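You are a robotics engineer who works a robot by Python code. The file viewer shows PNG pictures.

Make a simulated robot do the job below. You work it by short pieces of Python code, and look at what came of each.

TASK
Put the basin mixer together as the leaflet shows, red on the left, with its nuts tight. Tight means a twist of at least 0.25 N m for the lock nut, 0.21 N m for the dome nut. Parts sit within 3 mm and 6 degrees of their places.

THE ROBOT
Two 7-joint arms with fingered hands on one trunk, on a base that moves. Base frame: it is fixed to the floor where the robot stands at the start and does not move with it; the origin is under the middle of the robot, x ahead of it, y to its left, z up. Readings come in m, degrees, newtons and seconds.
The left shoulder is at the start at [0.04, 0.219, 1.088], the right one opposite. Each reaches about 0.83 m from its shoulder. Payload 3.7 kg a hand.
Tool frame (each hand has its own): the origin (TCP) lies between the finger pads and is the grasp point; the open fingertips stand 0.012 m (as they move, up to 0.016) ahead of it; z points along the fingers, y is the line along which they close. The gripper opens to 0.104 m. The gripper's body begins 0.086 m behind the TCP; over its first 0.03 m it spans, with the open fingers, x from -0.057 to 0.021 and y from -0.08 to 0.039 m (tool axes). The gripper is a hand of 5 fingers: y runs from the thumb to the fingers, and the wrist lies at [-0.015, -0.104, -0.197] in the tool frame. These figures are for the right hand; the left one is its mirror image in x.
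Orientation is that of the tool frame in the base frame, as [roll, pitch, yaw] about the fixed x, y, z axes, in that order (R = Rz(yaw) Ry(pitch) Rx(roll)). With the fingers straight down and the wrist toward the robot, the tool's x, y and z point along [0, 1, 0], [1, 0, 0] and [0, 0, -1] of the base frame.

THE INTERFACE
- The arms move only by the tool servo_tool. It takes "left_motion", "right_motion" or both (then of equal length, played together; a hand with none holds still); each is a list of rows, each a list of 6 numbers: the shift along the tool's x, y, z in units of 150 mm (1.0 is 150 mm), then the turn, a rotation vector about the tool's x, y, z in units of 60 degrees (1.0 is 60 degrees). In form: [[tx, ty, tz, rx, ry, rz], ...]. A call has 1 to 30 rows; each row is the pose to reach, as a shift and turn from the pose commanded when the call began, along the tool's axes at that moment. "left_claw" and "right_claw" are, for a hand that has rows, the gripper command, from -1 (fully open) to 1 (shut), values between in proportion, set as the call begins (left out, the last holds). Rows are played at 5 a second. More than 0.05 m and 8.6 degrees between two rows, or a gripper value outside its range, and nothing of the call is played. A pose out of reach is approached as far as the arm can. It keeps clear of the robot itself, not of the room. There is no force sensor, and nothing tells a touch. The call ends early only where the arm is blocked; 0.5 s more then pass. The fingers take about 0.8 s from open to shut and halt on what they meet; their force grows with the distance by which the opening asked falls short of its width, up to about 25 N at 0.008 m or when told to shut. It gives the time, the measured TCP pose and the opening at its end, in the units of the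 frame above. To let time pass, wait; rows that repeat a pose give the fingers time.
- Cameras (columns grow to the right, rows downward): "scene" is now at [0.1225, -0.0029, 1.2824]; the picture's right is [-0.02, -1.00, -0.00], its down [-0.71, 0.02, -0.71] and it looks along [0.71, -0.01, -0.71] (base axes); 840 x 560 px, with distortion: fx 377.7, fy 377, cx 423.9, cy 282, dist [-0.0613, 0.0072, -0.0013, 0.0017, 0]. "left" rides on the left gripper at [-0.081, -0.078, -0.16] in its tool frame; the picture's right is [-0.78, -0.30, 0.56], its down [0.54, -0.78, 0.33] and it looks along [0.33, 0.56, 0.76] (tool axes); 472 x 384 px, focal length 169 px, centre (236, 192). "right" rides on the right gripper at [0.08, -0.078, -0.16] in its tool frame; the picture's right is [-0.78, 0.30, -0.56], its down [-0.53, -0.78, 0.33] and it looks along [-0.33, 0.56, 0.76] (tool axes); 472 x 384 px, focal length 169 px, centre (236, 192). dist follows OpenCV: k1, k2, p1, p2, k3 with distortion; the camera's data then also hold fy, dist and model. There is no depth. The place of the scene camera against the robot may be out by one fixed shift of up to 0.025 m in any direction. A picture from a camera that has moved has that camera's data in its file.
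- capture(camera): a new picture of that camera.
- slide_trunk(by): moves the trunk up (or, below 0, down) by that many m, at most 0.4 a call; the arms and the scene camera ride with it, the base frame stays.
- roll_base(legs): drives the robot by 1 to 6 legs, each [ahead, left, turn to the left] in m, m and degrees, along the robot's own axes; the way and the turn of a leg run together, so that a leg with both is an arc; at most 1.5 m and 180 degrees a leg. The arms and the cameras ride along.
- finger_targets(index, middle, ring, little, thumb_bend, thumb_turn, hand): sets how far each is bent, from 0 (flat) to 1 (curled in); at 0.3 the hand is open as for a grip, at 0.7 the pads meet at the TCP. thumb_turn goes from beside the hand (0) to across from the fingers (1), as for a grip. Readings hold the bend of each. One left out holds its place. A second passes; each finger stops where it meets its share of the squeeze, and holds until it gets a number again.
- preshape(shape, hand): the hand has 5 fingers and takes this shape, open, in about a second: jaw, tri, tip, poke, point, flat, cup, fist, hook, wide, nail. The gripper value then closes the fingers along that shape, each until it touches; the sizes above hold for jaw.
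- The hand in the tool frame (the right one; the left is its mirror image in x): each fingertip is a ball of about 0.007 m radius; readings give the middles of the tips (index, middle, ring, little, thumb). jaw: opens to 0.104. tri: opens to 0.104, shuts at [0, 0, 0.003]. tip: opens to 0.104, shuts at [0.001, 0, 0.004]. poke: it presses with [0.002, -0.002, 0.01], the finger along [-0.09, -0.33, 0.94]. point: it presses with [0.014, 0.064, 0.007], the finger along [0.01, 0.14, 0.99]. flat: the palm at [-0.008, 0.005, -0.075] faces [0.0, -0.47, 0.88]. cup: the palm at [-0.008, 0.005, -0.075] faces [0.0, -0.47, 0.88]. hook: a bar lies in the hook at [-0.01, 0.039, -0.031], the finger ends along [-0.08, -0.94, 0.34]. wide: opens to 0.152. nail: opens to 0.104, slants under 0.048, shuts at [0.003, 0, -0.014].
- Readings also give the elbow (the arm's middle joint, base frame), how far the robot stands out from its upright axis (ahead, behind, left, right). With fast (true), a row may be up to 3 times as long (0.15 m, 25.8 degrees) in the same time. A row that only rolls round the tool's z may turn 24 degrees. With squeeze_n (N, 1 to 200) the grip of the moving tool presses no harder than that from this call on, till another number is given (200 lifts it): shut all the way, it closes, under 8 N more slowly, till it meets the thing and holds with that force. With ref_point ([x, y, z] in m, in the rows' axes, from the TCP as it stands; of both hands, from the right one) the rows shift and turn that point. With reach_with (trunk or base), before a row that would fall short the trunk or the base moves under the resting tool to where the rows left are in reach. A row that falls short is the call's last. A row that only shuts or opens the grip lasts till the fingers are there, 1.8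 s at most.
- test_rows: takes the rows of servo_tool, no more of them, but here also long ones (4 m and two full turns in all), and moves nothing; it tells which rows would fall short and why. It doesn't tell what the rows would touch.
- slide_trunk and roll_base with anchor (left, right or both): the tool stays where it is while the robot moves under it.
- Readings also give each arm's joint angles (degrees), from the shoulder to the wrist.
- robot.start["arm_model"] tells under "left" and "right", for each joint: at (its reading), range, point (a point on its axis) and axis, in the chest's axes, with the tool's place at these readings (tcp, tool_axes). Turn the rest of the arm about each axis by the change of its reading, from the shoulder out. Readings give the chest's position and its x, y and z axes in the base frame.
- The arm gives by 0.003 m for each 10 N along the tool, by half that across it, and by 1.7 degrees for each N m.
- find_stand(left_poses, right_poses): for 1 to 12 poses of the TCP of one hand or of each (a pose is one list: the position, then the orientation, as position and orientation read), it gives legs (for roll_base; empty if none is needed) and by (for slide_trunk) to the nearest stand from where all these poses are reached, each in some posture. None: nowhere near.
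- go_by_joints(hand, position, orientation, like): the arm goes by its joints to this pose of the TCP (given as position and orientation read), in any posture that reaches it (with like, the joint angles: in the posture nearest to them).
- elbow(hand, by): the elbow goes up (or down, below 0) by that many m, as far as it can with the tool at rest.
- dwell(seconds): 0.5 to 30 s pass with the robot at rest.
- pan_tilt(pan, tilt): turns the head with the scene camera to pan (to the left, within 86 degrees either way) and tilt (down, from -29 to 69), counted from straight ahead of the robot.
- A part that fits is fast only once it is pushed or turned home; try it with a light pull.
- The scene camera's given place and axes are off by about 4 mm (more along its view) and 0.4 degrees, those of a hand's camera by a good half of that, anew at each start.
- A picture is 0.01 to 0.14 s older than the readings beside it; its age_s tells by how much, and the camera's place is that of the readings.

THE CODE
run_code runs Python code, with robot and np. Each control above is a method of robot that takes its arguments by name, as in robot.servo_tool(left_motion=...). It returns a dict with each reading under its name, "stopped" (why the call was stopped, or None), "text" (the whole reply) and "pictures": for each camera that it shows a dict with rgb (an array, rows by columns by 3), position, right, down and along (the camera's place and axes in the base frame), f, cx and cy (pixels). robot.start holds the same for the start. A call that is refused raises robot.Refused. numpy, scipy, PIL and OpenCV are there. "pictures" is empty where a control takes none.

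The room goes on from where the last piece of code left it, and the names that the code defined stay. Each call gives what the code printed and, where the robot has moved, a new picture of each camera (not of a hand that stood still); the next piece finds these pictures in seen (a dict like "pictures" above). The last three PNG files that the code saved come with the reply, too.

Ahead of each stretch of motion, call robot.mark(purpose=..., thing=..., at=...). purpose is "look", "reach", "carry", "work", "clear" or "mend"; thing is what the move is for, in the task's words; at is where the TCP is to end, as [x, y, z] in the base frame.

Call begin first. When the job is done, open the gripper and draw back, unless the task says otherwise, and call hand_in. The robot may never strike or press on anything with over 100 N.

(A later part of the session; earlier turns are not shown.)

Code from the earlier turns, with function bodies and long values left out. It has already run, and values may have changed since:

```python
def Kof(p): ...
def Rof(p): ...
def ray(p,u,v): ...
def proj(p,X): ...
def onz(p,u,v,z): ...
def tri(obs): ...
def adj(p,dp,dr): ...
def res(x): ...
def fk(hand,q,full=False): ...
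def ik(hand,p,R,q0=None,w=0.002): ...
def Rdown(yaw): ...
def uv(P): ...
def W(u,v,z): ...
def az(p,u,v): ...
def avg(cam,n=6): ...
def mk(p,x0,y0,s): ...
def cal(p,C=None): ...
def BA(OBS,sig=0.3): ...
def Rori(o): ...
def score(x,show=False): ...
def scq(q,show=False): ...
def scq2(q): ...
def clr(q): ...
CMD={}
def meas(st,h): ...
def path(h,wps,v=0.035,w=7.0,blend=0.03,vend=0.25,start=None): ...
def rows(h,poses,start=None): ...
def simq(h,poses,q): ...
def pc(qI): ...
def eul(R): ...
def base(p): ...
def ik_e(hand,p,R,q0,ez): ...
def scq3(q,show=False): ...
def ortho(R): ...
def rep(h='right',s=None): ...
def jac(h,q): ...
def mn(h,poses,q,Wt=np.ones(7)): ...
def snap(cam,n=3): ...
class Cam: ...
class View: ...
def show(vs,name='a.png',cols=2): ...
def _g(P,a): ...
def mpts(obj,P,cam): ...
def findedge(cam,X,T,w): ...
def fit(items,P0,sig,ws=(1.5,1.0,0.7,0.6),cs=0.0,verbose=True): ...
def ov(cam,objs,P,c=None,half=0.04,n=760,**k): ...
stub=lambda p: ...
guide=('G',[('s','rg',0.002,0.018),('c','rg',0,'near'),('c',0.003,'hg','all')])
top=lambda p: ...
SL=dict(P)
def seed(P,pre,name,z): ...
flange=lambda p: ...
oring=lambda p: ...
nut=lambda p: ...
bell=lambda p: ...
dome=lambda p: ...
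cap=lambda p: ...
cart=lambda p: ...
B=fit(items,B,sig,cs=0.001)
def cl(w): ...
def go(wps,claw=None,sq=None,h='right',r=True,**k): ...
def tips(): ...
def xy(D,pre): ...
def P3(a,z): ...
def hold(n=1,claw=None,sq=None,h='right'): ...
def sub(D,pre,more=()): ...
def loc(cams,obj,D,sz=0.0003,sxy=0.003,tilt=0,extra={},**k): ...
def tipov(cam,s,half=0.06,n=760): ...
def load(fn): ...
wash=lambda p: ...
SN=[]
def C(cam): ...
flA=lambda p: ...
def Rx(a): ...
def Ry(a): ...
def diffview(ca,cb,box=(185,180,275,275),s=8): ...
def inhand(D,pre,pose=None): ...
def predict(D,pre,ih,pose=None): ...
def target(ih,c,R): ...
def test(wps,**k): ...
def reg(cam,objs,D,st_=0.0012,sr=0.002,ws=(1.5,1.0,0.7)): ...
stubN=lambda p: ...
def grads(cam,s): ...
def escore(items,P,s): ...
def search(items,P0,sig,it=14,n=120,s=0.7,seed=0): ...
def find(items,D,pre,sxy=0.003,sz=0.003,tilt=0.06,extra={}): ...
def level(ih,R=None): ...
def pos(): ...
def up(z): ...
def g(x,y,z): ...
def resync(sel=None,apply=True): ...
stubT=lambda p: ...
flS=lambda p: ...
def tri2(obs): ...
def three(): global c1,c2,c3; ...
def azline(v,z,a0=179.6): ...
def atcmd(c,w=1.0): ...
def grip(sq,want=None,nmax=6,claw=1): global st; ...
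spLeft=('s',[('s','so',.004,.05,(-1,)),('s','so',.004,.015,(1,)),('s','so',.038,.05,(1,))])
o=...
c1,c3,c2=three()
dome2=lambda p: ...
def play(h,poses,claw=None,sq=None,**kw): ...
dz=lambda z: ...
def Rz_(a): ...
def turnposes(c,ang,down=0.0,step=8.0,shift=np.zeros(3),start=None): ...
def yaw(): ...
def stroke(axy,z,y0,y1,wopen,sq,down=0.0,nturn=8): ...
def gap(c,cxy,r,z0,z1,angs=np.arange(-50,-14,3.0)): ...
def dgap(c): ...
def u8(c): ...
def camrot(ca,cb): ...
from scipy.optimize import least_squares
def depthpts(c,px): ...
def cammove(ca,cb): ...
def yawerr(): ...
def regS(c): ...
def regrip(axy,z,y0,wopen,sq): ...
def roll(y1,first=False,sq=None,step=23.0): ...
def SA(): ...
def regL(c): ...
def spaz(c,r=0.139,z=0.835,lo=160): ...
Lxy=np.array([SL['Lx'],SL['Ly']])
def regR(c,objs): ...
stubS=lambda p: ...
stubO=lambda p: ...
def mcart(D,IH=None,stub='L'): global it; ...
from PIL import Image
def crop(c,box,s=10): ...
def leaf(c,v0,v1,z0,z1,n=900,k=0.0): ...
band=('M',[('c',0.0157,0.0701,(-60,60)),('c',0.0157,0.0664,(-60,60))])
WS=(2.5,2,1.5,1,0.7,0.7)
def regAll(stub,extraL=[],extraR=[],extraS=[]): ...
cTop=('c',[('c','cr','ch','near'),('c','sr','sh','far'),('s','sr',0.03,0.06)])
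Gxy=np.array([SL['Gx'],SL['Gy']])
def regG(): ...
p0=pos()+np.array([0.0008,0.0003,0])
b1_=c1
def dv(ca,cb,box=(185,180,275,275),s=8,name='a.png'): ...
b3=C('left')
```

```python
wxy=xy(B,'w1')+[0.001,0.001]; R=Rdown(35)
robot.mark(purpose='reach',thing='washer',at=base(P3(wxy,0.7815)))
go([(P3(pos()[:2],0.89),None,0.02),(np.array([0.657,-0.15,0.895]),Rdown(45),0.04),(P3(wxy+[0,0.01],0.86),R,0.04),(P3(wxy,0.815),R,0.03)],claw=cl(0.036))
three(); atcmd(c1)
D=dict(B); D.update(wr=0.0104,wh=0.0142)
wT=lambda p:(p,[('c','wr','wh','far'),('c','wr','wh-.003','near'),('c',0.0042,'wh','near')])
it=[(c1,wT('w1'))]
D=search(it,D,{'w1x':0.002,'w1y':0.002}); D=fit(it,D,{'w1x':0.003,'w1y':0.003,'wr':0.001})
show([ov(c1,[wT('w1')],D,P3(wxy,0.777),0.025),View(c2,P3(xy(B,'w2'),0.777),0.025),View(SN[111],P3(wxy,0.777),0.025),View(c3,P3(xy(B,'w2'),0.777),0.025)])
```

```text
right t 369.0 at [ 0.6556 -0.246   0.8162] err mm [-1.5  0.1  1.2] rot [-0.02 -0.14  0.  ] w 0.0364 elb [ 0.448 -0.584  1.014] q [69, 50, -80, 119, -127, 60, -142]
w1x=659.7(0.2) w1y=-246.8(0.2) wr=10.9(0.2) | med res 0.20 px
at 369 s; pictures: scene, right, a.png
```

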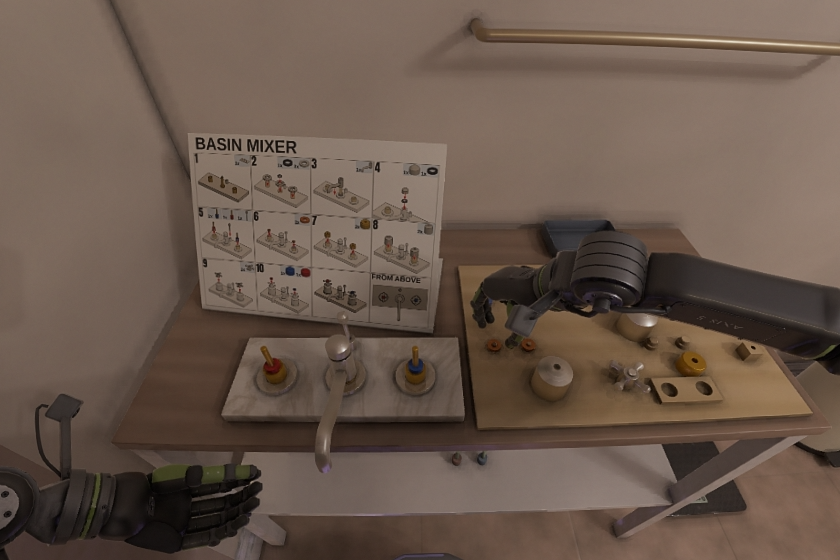

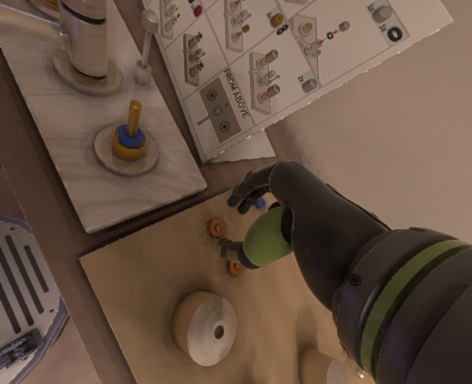

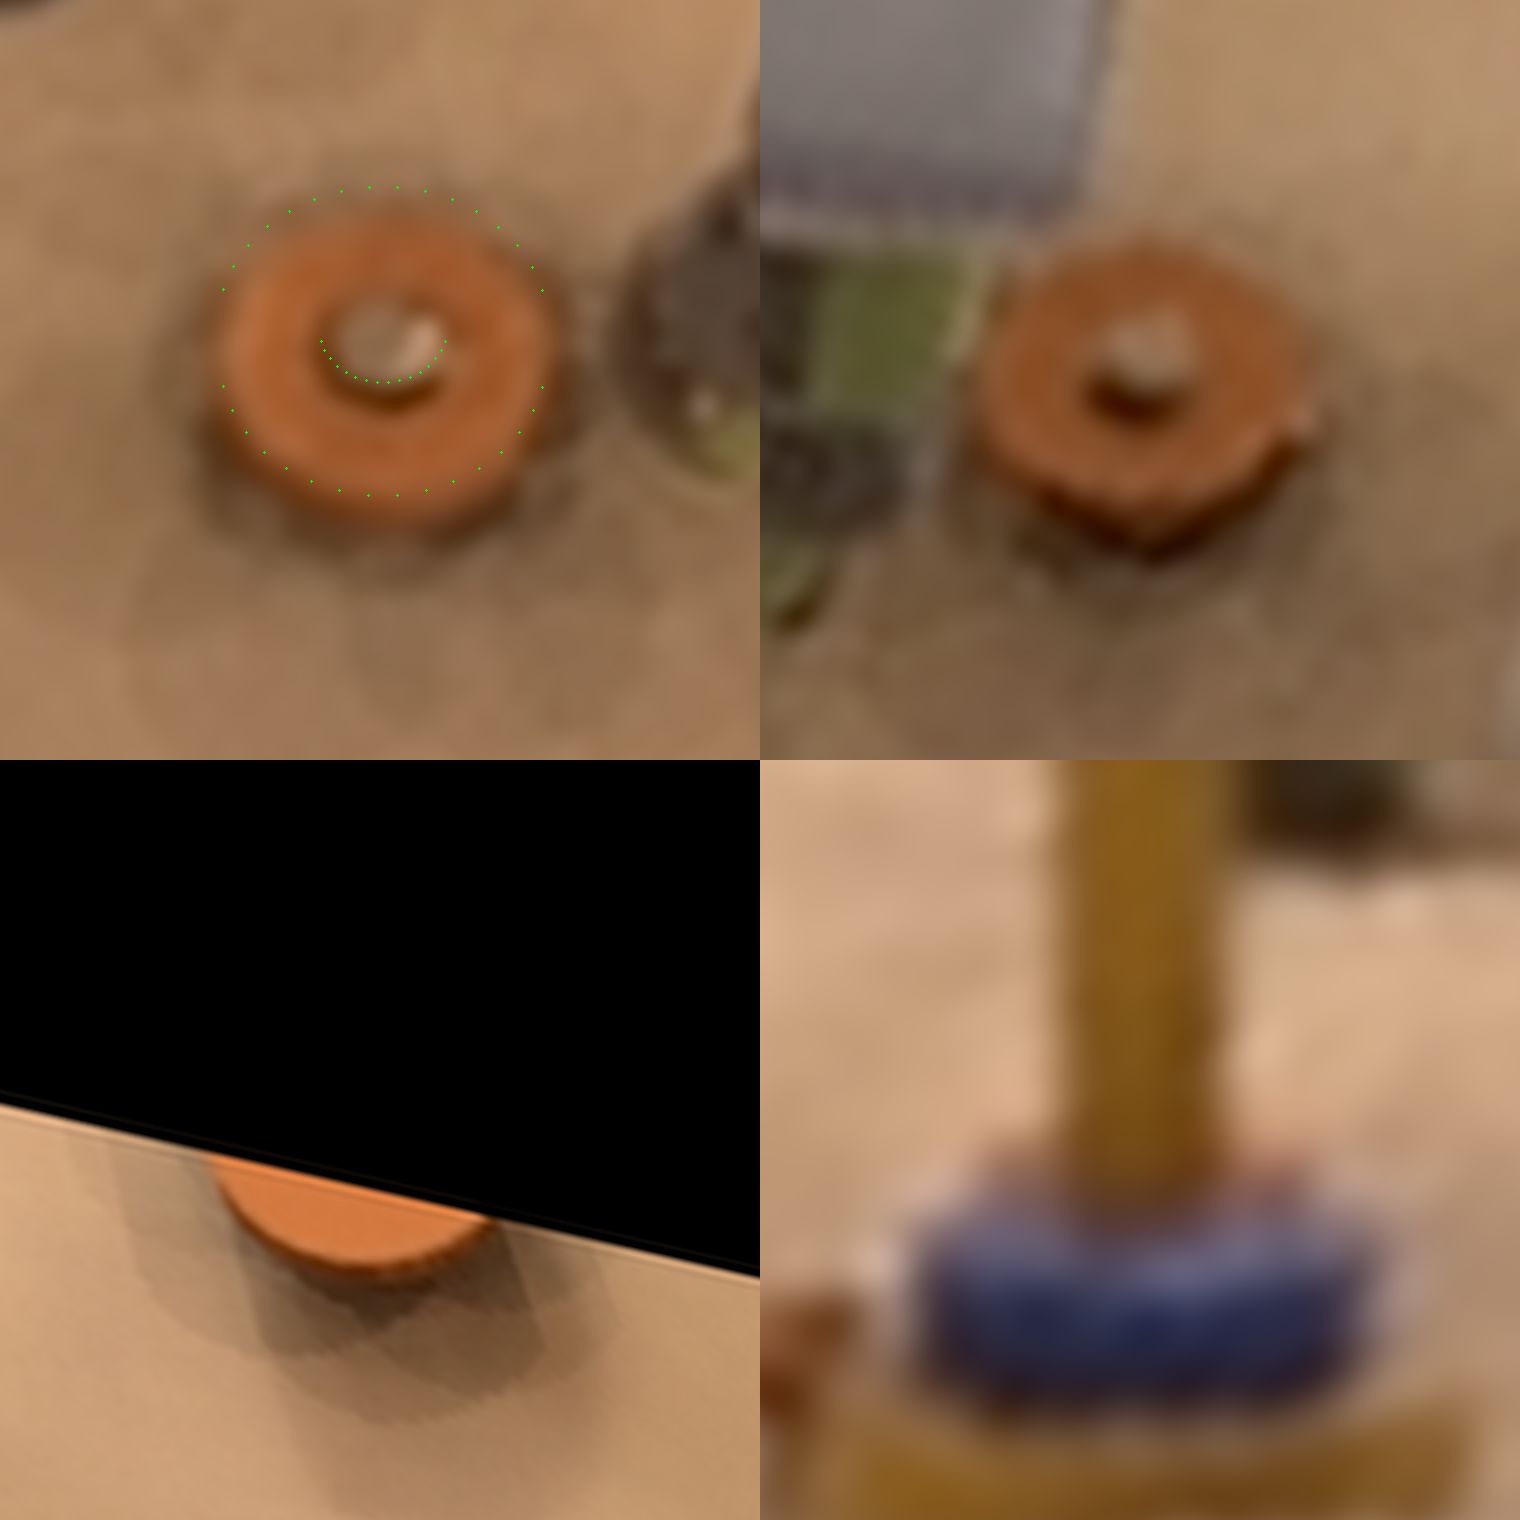

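```python
rs=[c for c in SN if c.img.shape[0]!=560 and c.o[0]>0.55 and -0.3<c.o[1]<-0.15 and c.o[2]<1.0 and c is not c1][-4:]
print([c.o.round(3) for c in rs])
def ocent(c,P,r=0.016):
    p=c.pr(P[None])[0]; f=169 if c.img.shape[0]!=560 else 377
    rp=int(r*f/np.linalg.norm(P-c.o)*1.7)+2; x0,y0=int(p[0])-rp,int(p[1])-rp
    im=c.img[y0:y0+2*rp+1,x0:x0+2*rp+1].astype(float); s=(im[...,0]-im[...,1])/(im.sum(2)+1e-6)
    lo,hi=np.percentile(s,30),np.percentile(s,93); m=np.clip((s-lo)/(hi-lo)*1.5-0.25,0,1)
    from scipy.ndimage import binary_fill_holes,binary_erosion
    m=np.maximum(m,binary_erosion(binary_fill_holes(m>0.5)))
    yy,xx=np.mgrid[:m.shape[0],:m.shape[1]]
    return np.array([x0+(xx*m).sum()/m.sum(),y0+(yy*m).sum()/m.sum()])
def triang(cs,P0):
    obs=[ocent(c,P0) for c in cs]
    r=least_squares(lambda P:np.concatenate([c.pr(P[None])[0]-o for c,o in zip(cs,obs)]),P0); print(r.x.round(4),r.fun.round(2)); return r.x
for w in ('w1','w2'):
    P0=P3(xy(B,w),0.777)
    triang([SN[108],SN[102],rs[-1],SN[104],SN[107]],P0)
    triang([SN[102],rs[-1]],P0)
o=ocent(c1,P3(wxy,0.777))
for z in (0.776,0.777,0.778):
    r=least_squares(lambda q:c1.pr(P3(q,z)[None])[0]-o,wxy); print(z,r.x.round(4))
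show([View(rs[-1],P3(xy(B,'w1'),0.777),0.025),View(rs[-1],P3(xy(B,'w2'),0.777),0.025),View(SN[103],P3(xy(B,'w2'),0.777),0.025),View(SN[104],P3(xy(B,'w2'),0.777),0.025)])
```

```text
[array([ 0.643, -0.247,  0.979]), array([ 0.714, -0.208,  0.98 ]), array([ 0.712, -0.208,  0.94 ]), array([ 0.614, -0.179,  0.951])]
[ 0.6564 -0.2448  0.7763] [ 0.67 -0.19 -0.11  0.89 -0.73 -0.31 -0.31 -0.33 -0.31 -0.2 ]
[ 0.6568 -0.2448  0.7766] [ 0.34  0.51 -0.35 -0.6 ]
Traceback (most recent call last):
  File "code168", line 18, in <module>
    triang([SN[108],SN[102],rs[-1],SN[104],SN[107]],P0)
    ~~~~~~^^^^^^^^^^^^^^^^^^^^^^^^^^^^^^^^^^^^^^^^^^^^^
  File "code168", line 14, in triang
    obs=[ocent(c,P0) for c in cs]
         ~~~~~^^^^^^
  File "code168", line 8, in ocent
    lo,hi=np.percentile(s,30),np.percentile(s,93); m=np.clip((s-lo)/(hi-lo)*1.5-0.25,0,1)
          ~~~~~~~~~~~~~^^^^^^
IndexError: index -1 is out of bounds for axis 0 with size 0
at 369 s; pictures: none, as the robot has not moved
```

```python
CMD['right']=(CMD['right'][0]+np.array([-0.0007,0.0003,0.0008]),CMD['right'][1]); atcmd(c1)
def wloc(c,w0,z=0.7764):
    o=ocent(c,P3(w0,z)); q=least_squares(lambda q:c.pr(P3(q,z)[None])[0]-o,w0).x; print('washer',q.round(4)); return q
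q=wloc(c1,wxy); assert np.linalg.norm(q-[0.657,-0.246])<0.003
R=Rdown(35); t=P3(q,0.7806)-0.0005*R[:,1]
go([(t+dz(0.012),R,0.015),(t,R,0.008)])
print(grip(4,want=0.024))
three(); atcmd(c1)
show([View(c1,P3(q,0.777),0.03),View(c2,P3(q,0.777),0.03)])
```

```text
washer [ 0.6573 -0.2464]
right t 370.4 at [ 0.6576 -0.2477  0.7817] err mm [ 0.7 -1.   1.1] rot [-0.02 -0.14  0.  ] w 0.0364 elb [ 0.445 -0.58   0.998] q [65, 49, -82, 116, -132, 57, -141]
right t 372.1 at [ 0.6575 -0.2476  0.7816] err mm [ 0.6 -1.   1. ] rot [-0.02 -0.14  0.  ] w 0.014 elb [ 0.445 -0.58   0.998] q [65, 49, -82, 116, -132, 57, -141]
 w 0.014
[[ 0.0086  0.0152  0.0046]
 [-0.0089  0.0123  0.0031]
 [-0.0004 -0.0158  0.0031]]
True
at 373 s; pictures: scene, right, a.png
```

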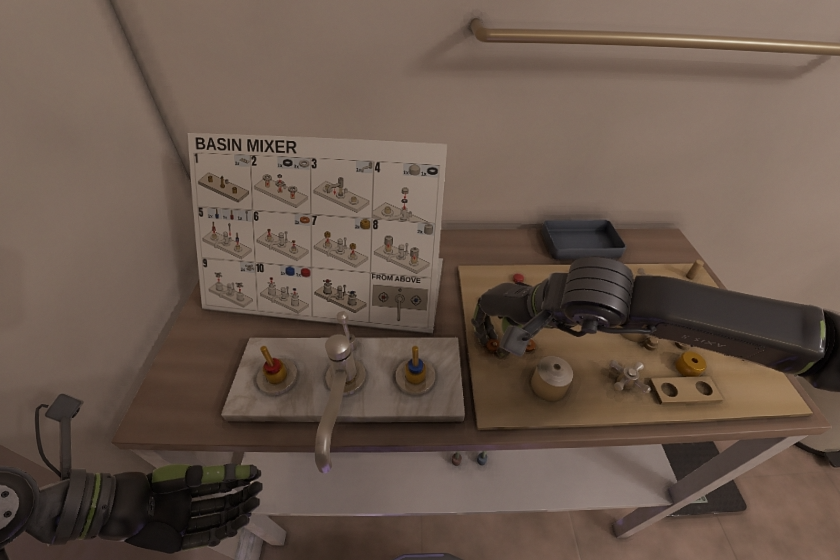

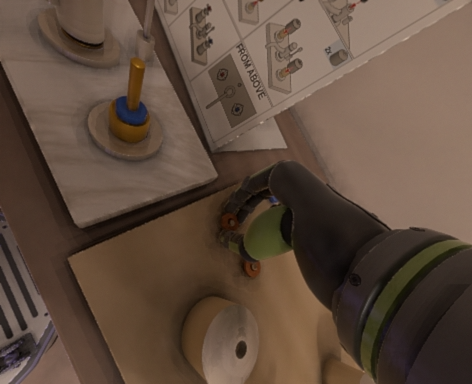

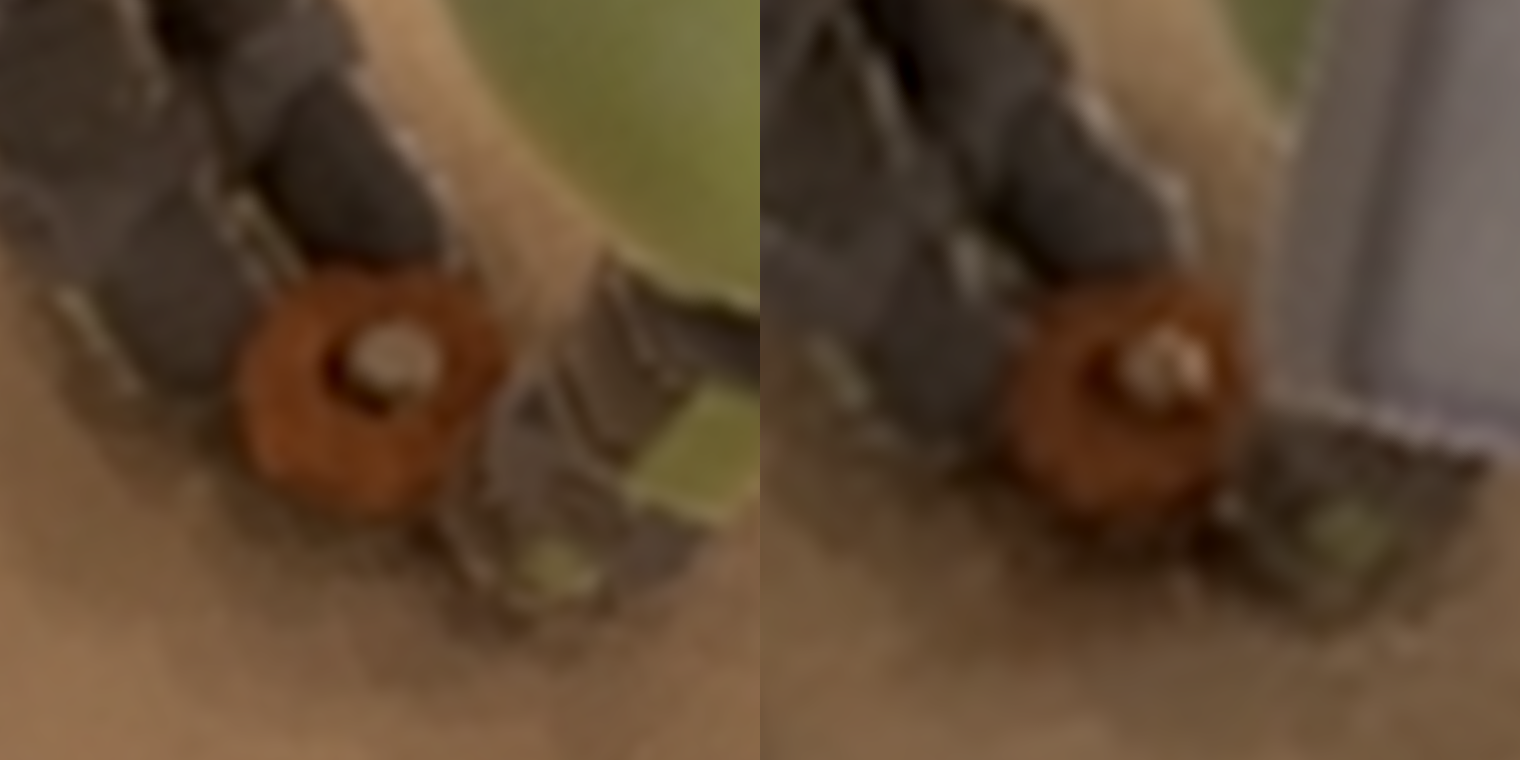

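```python
b1_=c1
robot.mark(purpose='carry',thing='washer',at=base(P3(Lxy,0.828)))
go([(pos()+dz(0.008),None,0.003),(pos()+dz(0.03),None,0.012)])
three(); dv(b1_,c1); print(tips()[[0,1,4]])
```

```text
right t 374.3 at [ 0.6567 -0.247   0.8106] err mm [-0.3 -0.3  0. ] rot [-0.02 -0.14  0.  ] w 0.014 elb [ 0.447 -0.582  1.011] q [68, 49, -80, 118, -128, 60, -142]
[[ 0.0086  0.0152  0.0046]
 [-0.0084  0.01    0.004 ]
 [-0.0004 -0.0158  0.0031]]
at 374 s; pictures: scene, right, a.png
```

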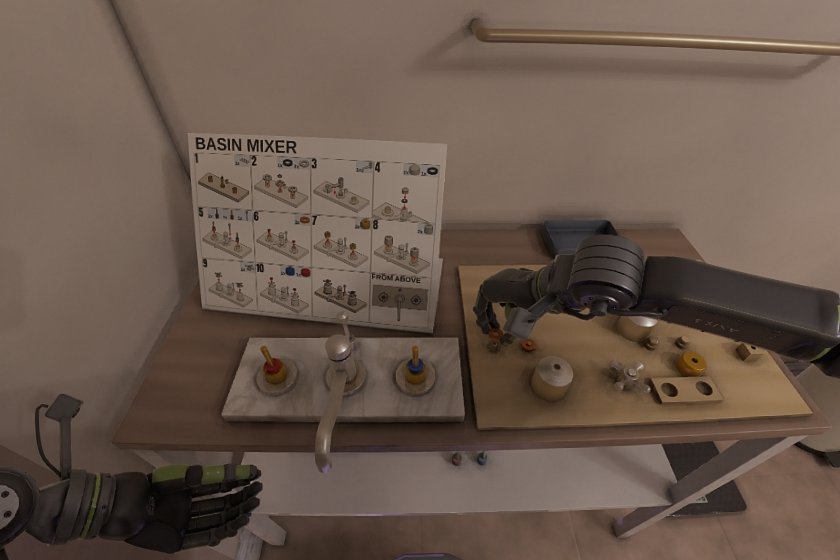

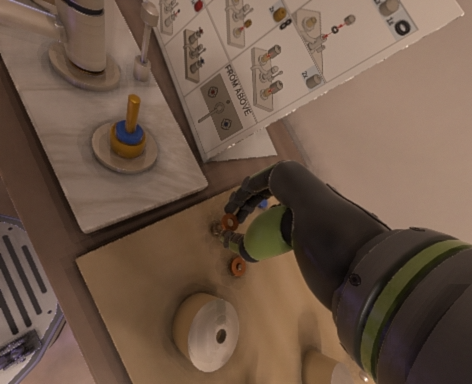

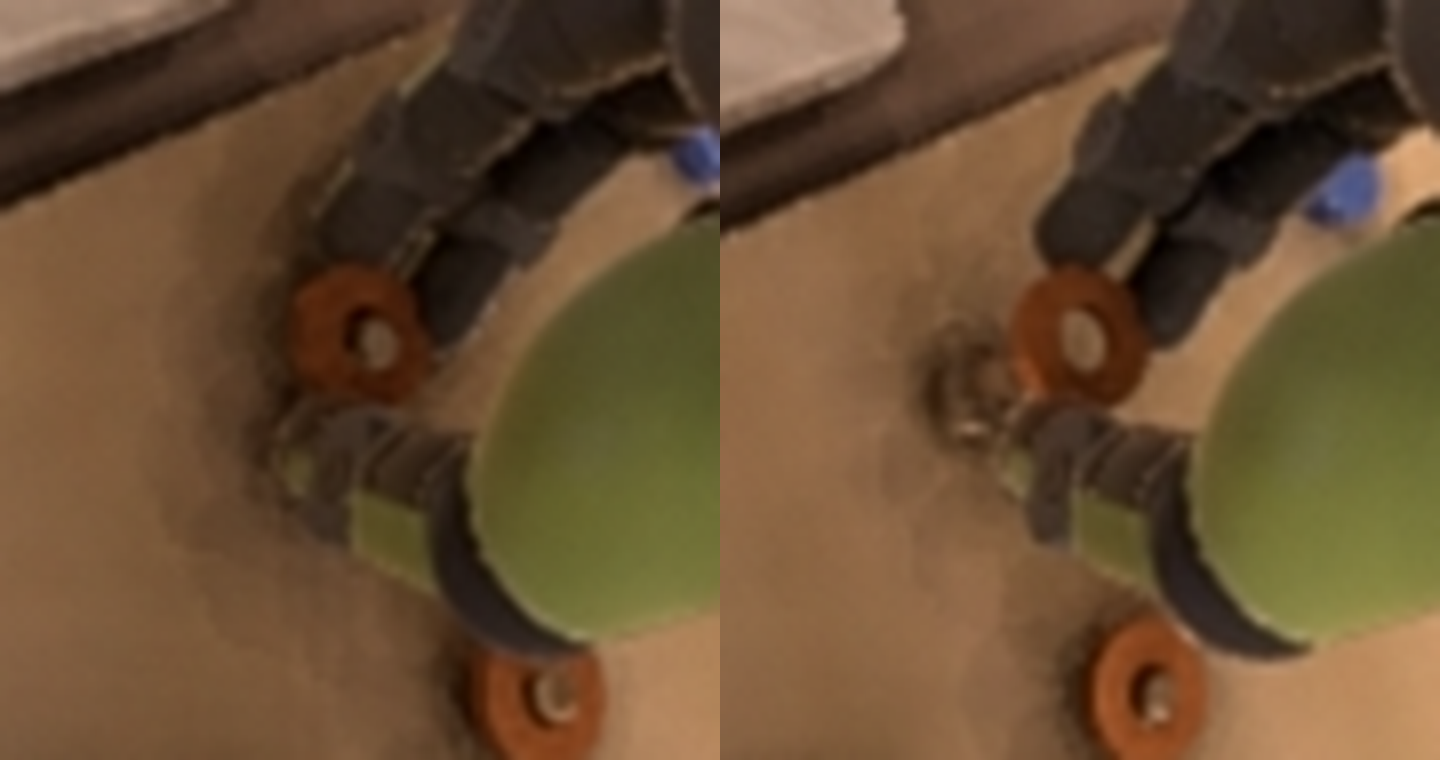

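```python
R=Rdown(35); t=P3(Lxy+[0.001,0.0],0.868)-0.002*R[:,0]
go([(pos()+np.array([-0.003,0.01,0.06]),None,0.03),(np.array([0.63,-0.13,0.897]),None,0.04),(np.array([0.605,0.04,0.897]),None,0.04),(t+dz(0.015),None,0.025),(t,None,0.01)])
def regLs():
    three()
    regR(c1,[flS('L'),flS('M'),flS('R'),stubO('R'),stubO('L'),guide])
    reg(c2,[flS('L'),flS('R'),flS('M'),stubO('L'),stubO('R')],SL,ws=WS)
    reg(c3,[flS('L'),stubO('L'),spLeft,flS('M'),band,guide],SL,ws=WS)
regLs()
D=dict(SL); D.update(cx=Lxy[0],cy=Lxy[1],cz=0.7903,cr=0.0102,ch=0.0255,sr=0.0039,sh=0.064,cb=0,ca=0)
Lt=P3(Lxy,0.85)
show([ov(c1,[cTop],D,Lt,0.035),ov(c3,[cTop],D,Lt,0.035),ov(c2,[cTop],D,Lt,0.035)])
```

```text
right t 378.0 at [0.6024 0.0783 0.867 ] err mm [ 0.3 -0.4 -1. ] rot [-0.08 -0.06  0.  ] w 0.0125 elb [ 0.549 -0.29   1.063] q [86, -9, -90, 90, -129, 76, -112]
reg right [-0.3 -1.4 -1.8 -0.8  1.   3.8] med 0.28 n 193/216
reg scene [-0.3 -0.1  0.  -1.9  0.3  2.7] med 0.39 n 139/155
reg left [-0.1 -1.7 -0.9 -0.4 -0.3 -0.4] med 0.29 n 201/216
at 378 s; pictures: scene, right, a.png
```

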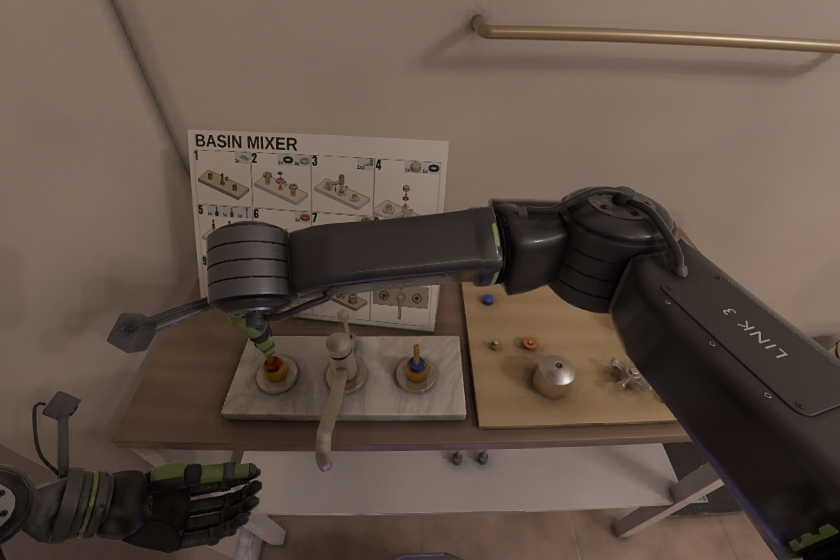

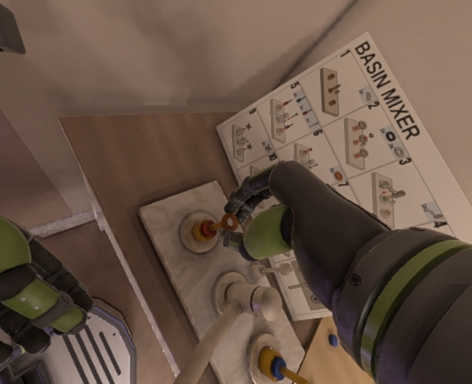

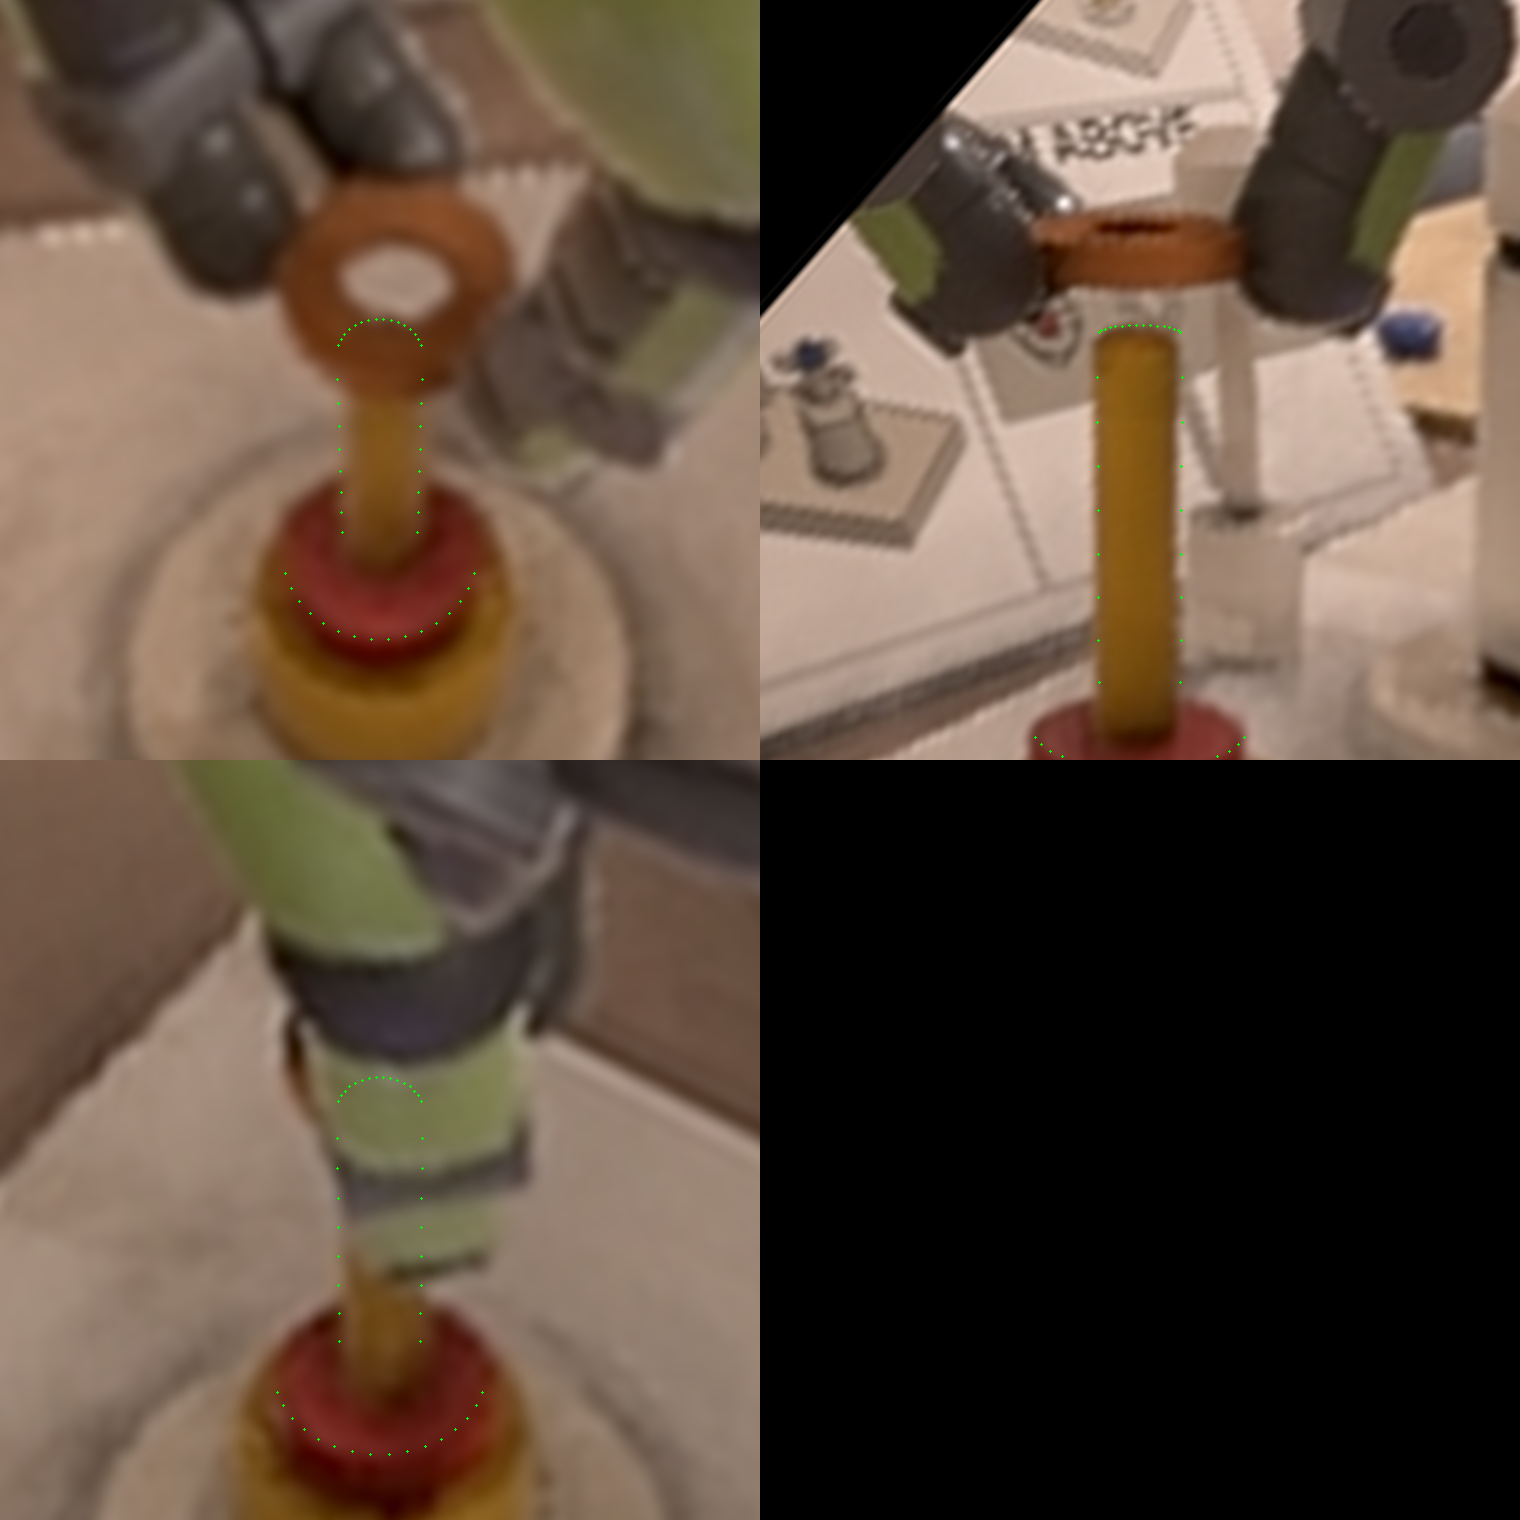

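```python
stR=('c',[('c','cr','ch','near'),('c','cr','ch','far'),('s','sr',0.028,0.05)])
stL=('c',[('c','cr','ch','near'),('s','cr',0.02,0.025),('s','sr',0.028,0.045),('s','sr',0.045,0.062),('c',0.003,'sh','far')])
it=[(c1,stR),(c3,stL)]
D=fit(it,D,{'cx':0.001,'cy':0.001,'cz':0.001,'ca':0.01,'cb':0.01,'sr':0.0003,'sh':0.001},ws=(1,0.8,0.6))
D.update(wx=0.601,wy=0.0795,wz=0.860,wr=0.0103,wi=0.0048,wh=0.004,wa=0,wb=0)
wR=('w',[('c','wi','wh','near'),('c','wi',0,'far'),('c','wr','wh','far'),('c','wr',0,(-75,10))])
wL=('w',[('c','wr',0,(-55,55)),('c','wr','wh',(125,235)),('c','wi','wh','all')])
it=[(c1,wR),(c3,wL)]
sg={'wx':0.001,'wy':0.001,'wz':0.001,'wa':0.04,'wb':0.04,'wr':0.0003,'wi':0.0003,'wh':0.0005}
D=search(it,D,sg); D=fit(it,D,sg,ws=(0.8,0.6,0.6))
top=xy(D,'c')+0.064*np.array([D['ca'],D['cb']]); print('top',top, 'off',(xy(D,'w')-top)*1000)
Lt=P3(Lxy,0.852)
show([ov(c1,[stR,wR],D,Lt,0.03),ov(c3,[stL,wL],D,Lt,0.03)])
```

```text
cx=600.5(0.2) cy=79.9(0.3) cz=789.6(0.2) ca=3.3(5.8) cb=2.8(7.4) sr=3.9(0.1) sh=64.6(0.2) | med res 0.18 px
wx=602.0(0.1) wy=78.2(0.1) wz=860.0(0.2) wa=-10.1(12.5) wb=-6.9(13.4) wr=10.3(0.1) wi=4.3(0.1) wh=3.8(0.2) | med res 0.16 px
top [0.6007 0.0801] off [ 1.264  -1.9376]
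at 378 s; pictures: a.png
```

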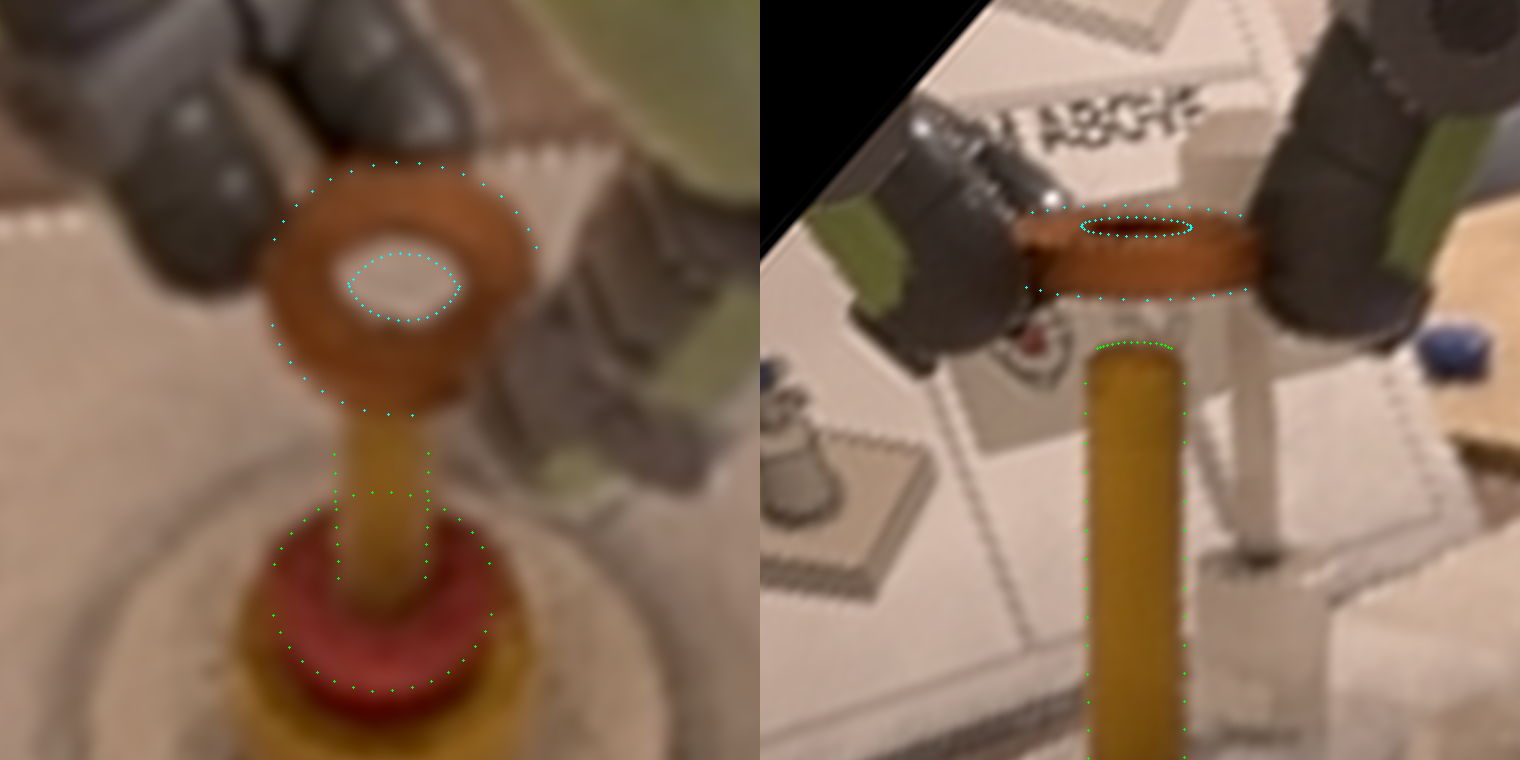

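```python
IH=inhand(D,'w'); print(IH)
go([(pos()+np.array([-0.0011,0.0015,-0.0042]),None,0.003)])
regLs()
D=predict(D,'w',IH)
D=fit([(c1,stR),(c3,stL)],D,{'cx':0.0005,'cy':0.0005,'cz':0.001,'ca':0.005,'cb':0.005},ws=(1,0.8,0.6))
it=[(c1,wR),(c3,wL)]; sg={'wx':0.001,'wy':0.001,'wz':0.001,'wa':0.02,'wb':0.02}
D=search(it,D,sg); D=fit(it,D,sg,ws=(0.8,0.6,0.6))
top=xy(D,'c')+0.064*np.array([D['ca'],D['cb']]); print('top',top, 'off',(xy(D,'w')-top)*1000)
show([ov(c1,[stR,wR],D,Lt,0.025),ov(c3,[stL,wL],D,Lt,0.025)])
```

```text
(array([-0.0003, -0.0005,  0.008 ]), array([ 0.0001, -0.0123, -0.9999]))
right t 379.1 at [0.601  0.0804 0.8633] err mm [-0.   0.2 -0.5] rot [-0.08 -0.06  0.  ] w 0.0125 elb [ 0.551 -0.286  1.059] q [85, -9, -90, 90, -129, 75, -112]
reg right [-0.1 -1.6 -1.3 -0.8  0.   3.4] med 0.30 n 192/213
reg scene [-0.5 -0.3  0.5 -2.1  0.1  3.3] med 0.39 n 138/155
reg left [ 0.1 -1.9 -1.  -0.1 -0.3 -0.6] med 0.21 n 199/216
cx=600.7(0.2) cy=79.8(0.2) cz=788.8(0.1) ca=4.3(3.6) cb=2.5(4.1) | med res 0.20 px
wx=601.7(0.1) wy=79.5(0.1) wz=856.0(0.1) wa=-5.7(9.6) wb=-18.4(9.5) | med res 0.20 px
top [0.6009 0.0799] off [ 0.7195 -0.4715]
at 379 s; pictures: scene, right, a.png
```

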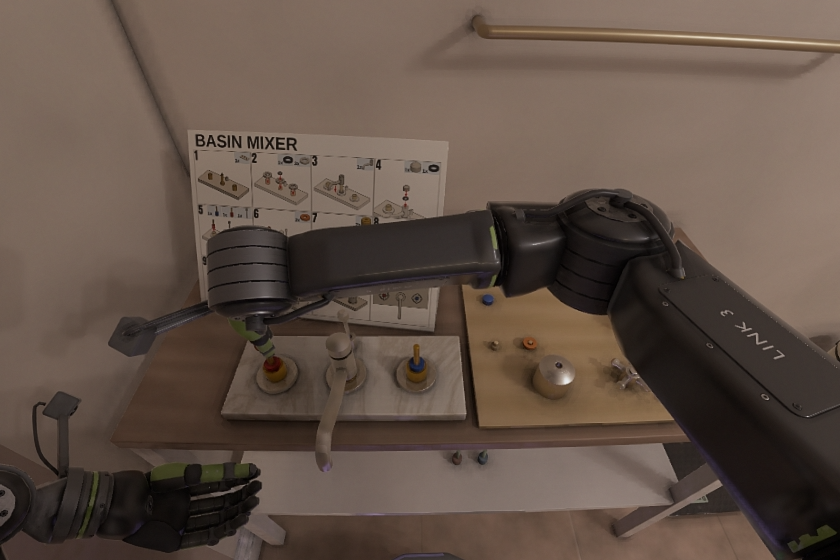

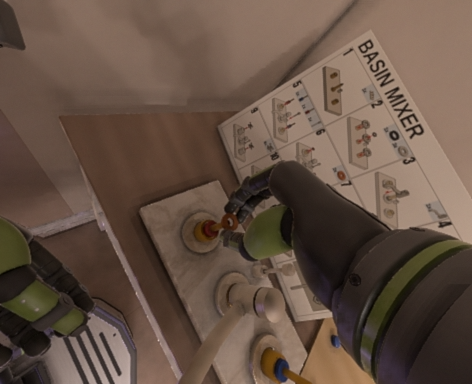

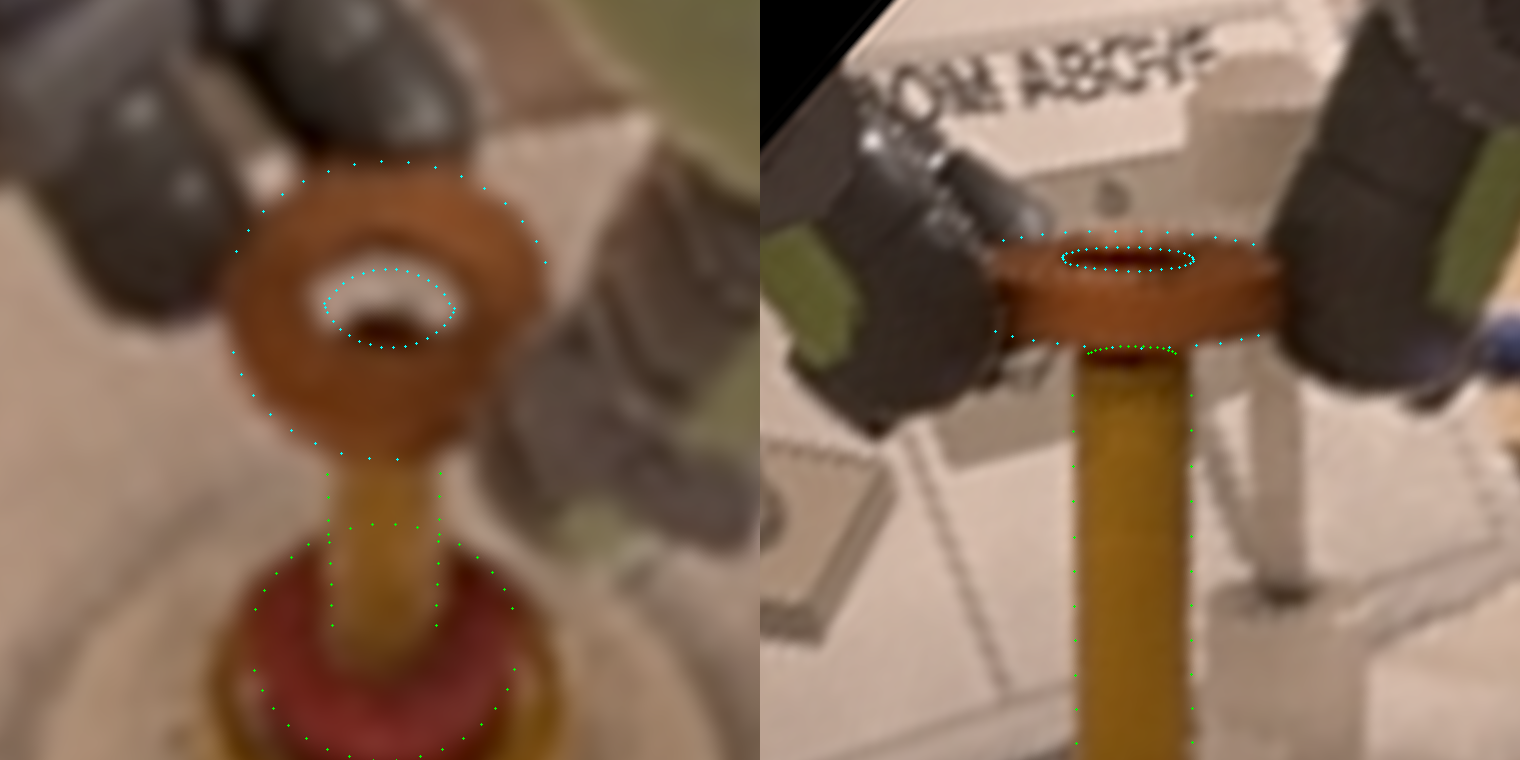

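```python
p0=pos()+np.array([-0.0008,0.0003,-0.0005])
go([(p0,None,0.002),(p0+dz(-0.008),None,0.002)],blend=0.0005)
three()
show([View(c1,Lt,0.025),View(c3,Lt,0.025)])
```

```text
right t 380.8 at [0.5994 0.0802 0.8551] err mm [-0.8 -0.2 -0.2] rot [-0.16 -0.11  0.  ] w 0.0125 elb [ 0.552 -0.286  1.056] q [84, -9, -91, 90, -130, 75, -111]
at 381 s; pictures: scene, right, a.png
```

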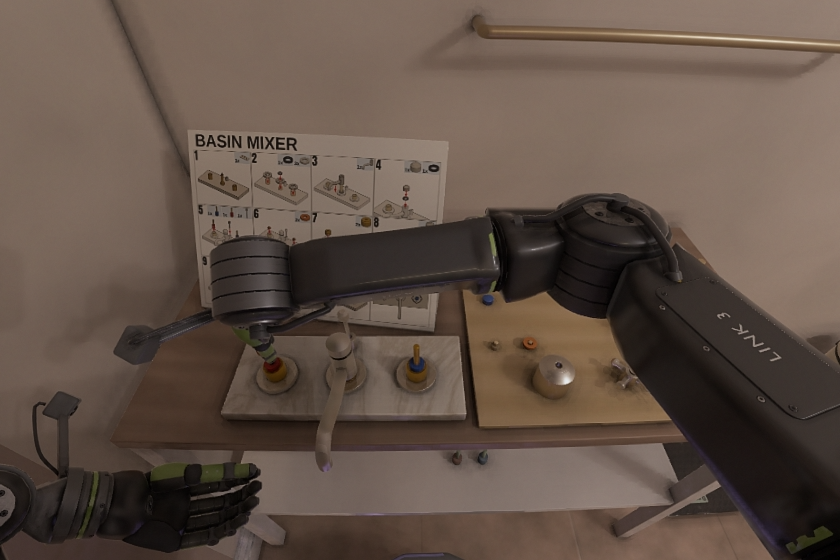

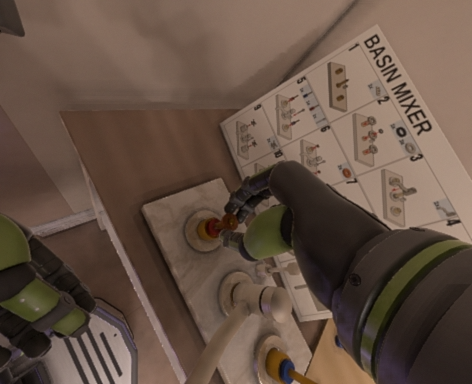

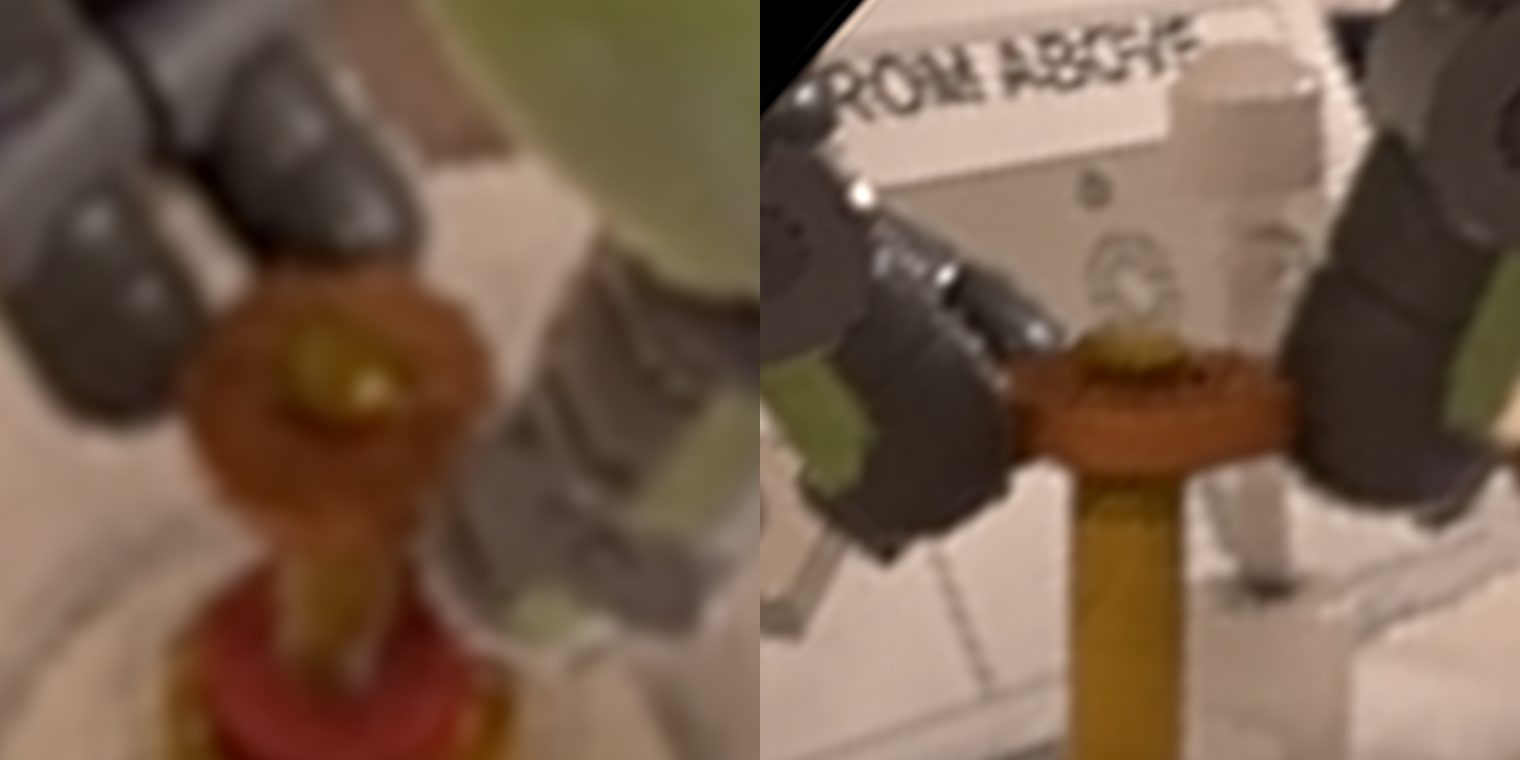

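```python
go([(pos()+dz(-0.029),None,0.006)])
robot.mark(purpose='clear',thing='washer',at=base(P3(Lxy,0.89)))
hold(1,claw=cl(0.036))
wxy=xy(B,'w2')+[0.001,0.001]; R=Rdown(-10)
robot.mark(purpose='reach',thing='washer',at=base(P3(wxy,0.7806)))
go([(P3(pos()[:2],0.885),None,0.025),(np.array([0.605,0.03,0.90]),None,0.04),(np.array([0.635,-0.16,0.90]),Rdown(10),0.045),(P3(wxy+[0,0.01],0.87),R,0.04),(P3(wxy,0.82),R,0.03)])
three(); atcmd(c1); q=wloc(c1,wxy)
show([View(c1,P3(q,0.777),0.05),View(c3,P3(Lxy,0.83),0.035)])
```

```text
right t 382.6 at [0.6009 0.0816 0.8271] err mm [0.6 1.1 0.8] rot [-0.02 -0.14  0.  ] w 0.0132 elb [ 0.549 -0.285  1.042] q [82, -9, -94, 89, -133, 72, -110]
right t 384.1 at [0.6019 0.0815 0.826 ] err mm [ 1.6  1.1 -0.3] rot [-0.08 -0.06  0.  ] w 0.0373 elb [ 0.549 -0.285  1.042] q [82, -9, -94, 89, -133, 72, -110]
right t 388.1 at [ 0.6556 -0.3015  0.8196] err mm [-0.9 -0.6 -0.4] rot [-0.13 -0.18  0.  ] w 0.0373 elb [ 0.466 -0.575  1.05 ] q [80, 48, -93, 124, -138, 85, -90]
washer [ 0.6559 -0.301 ]
at 388 s; pictures: scene, right, a.png
```

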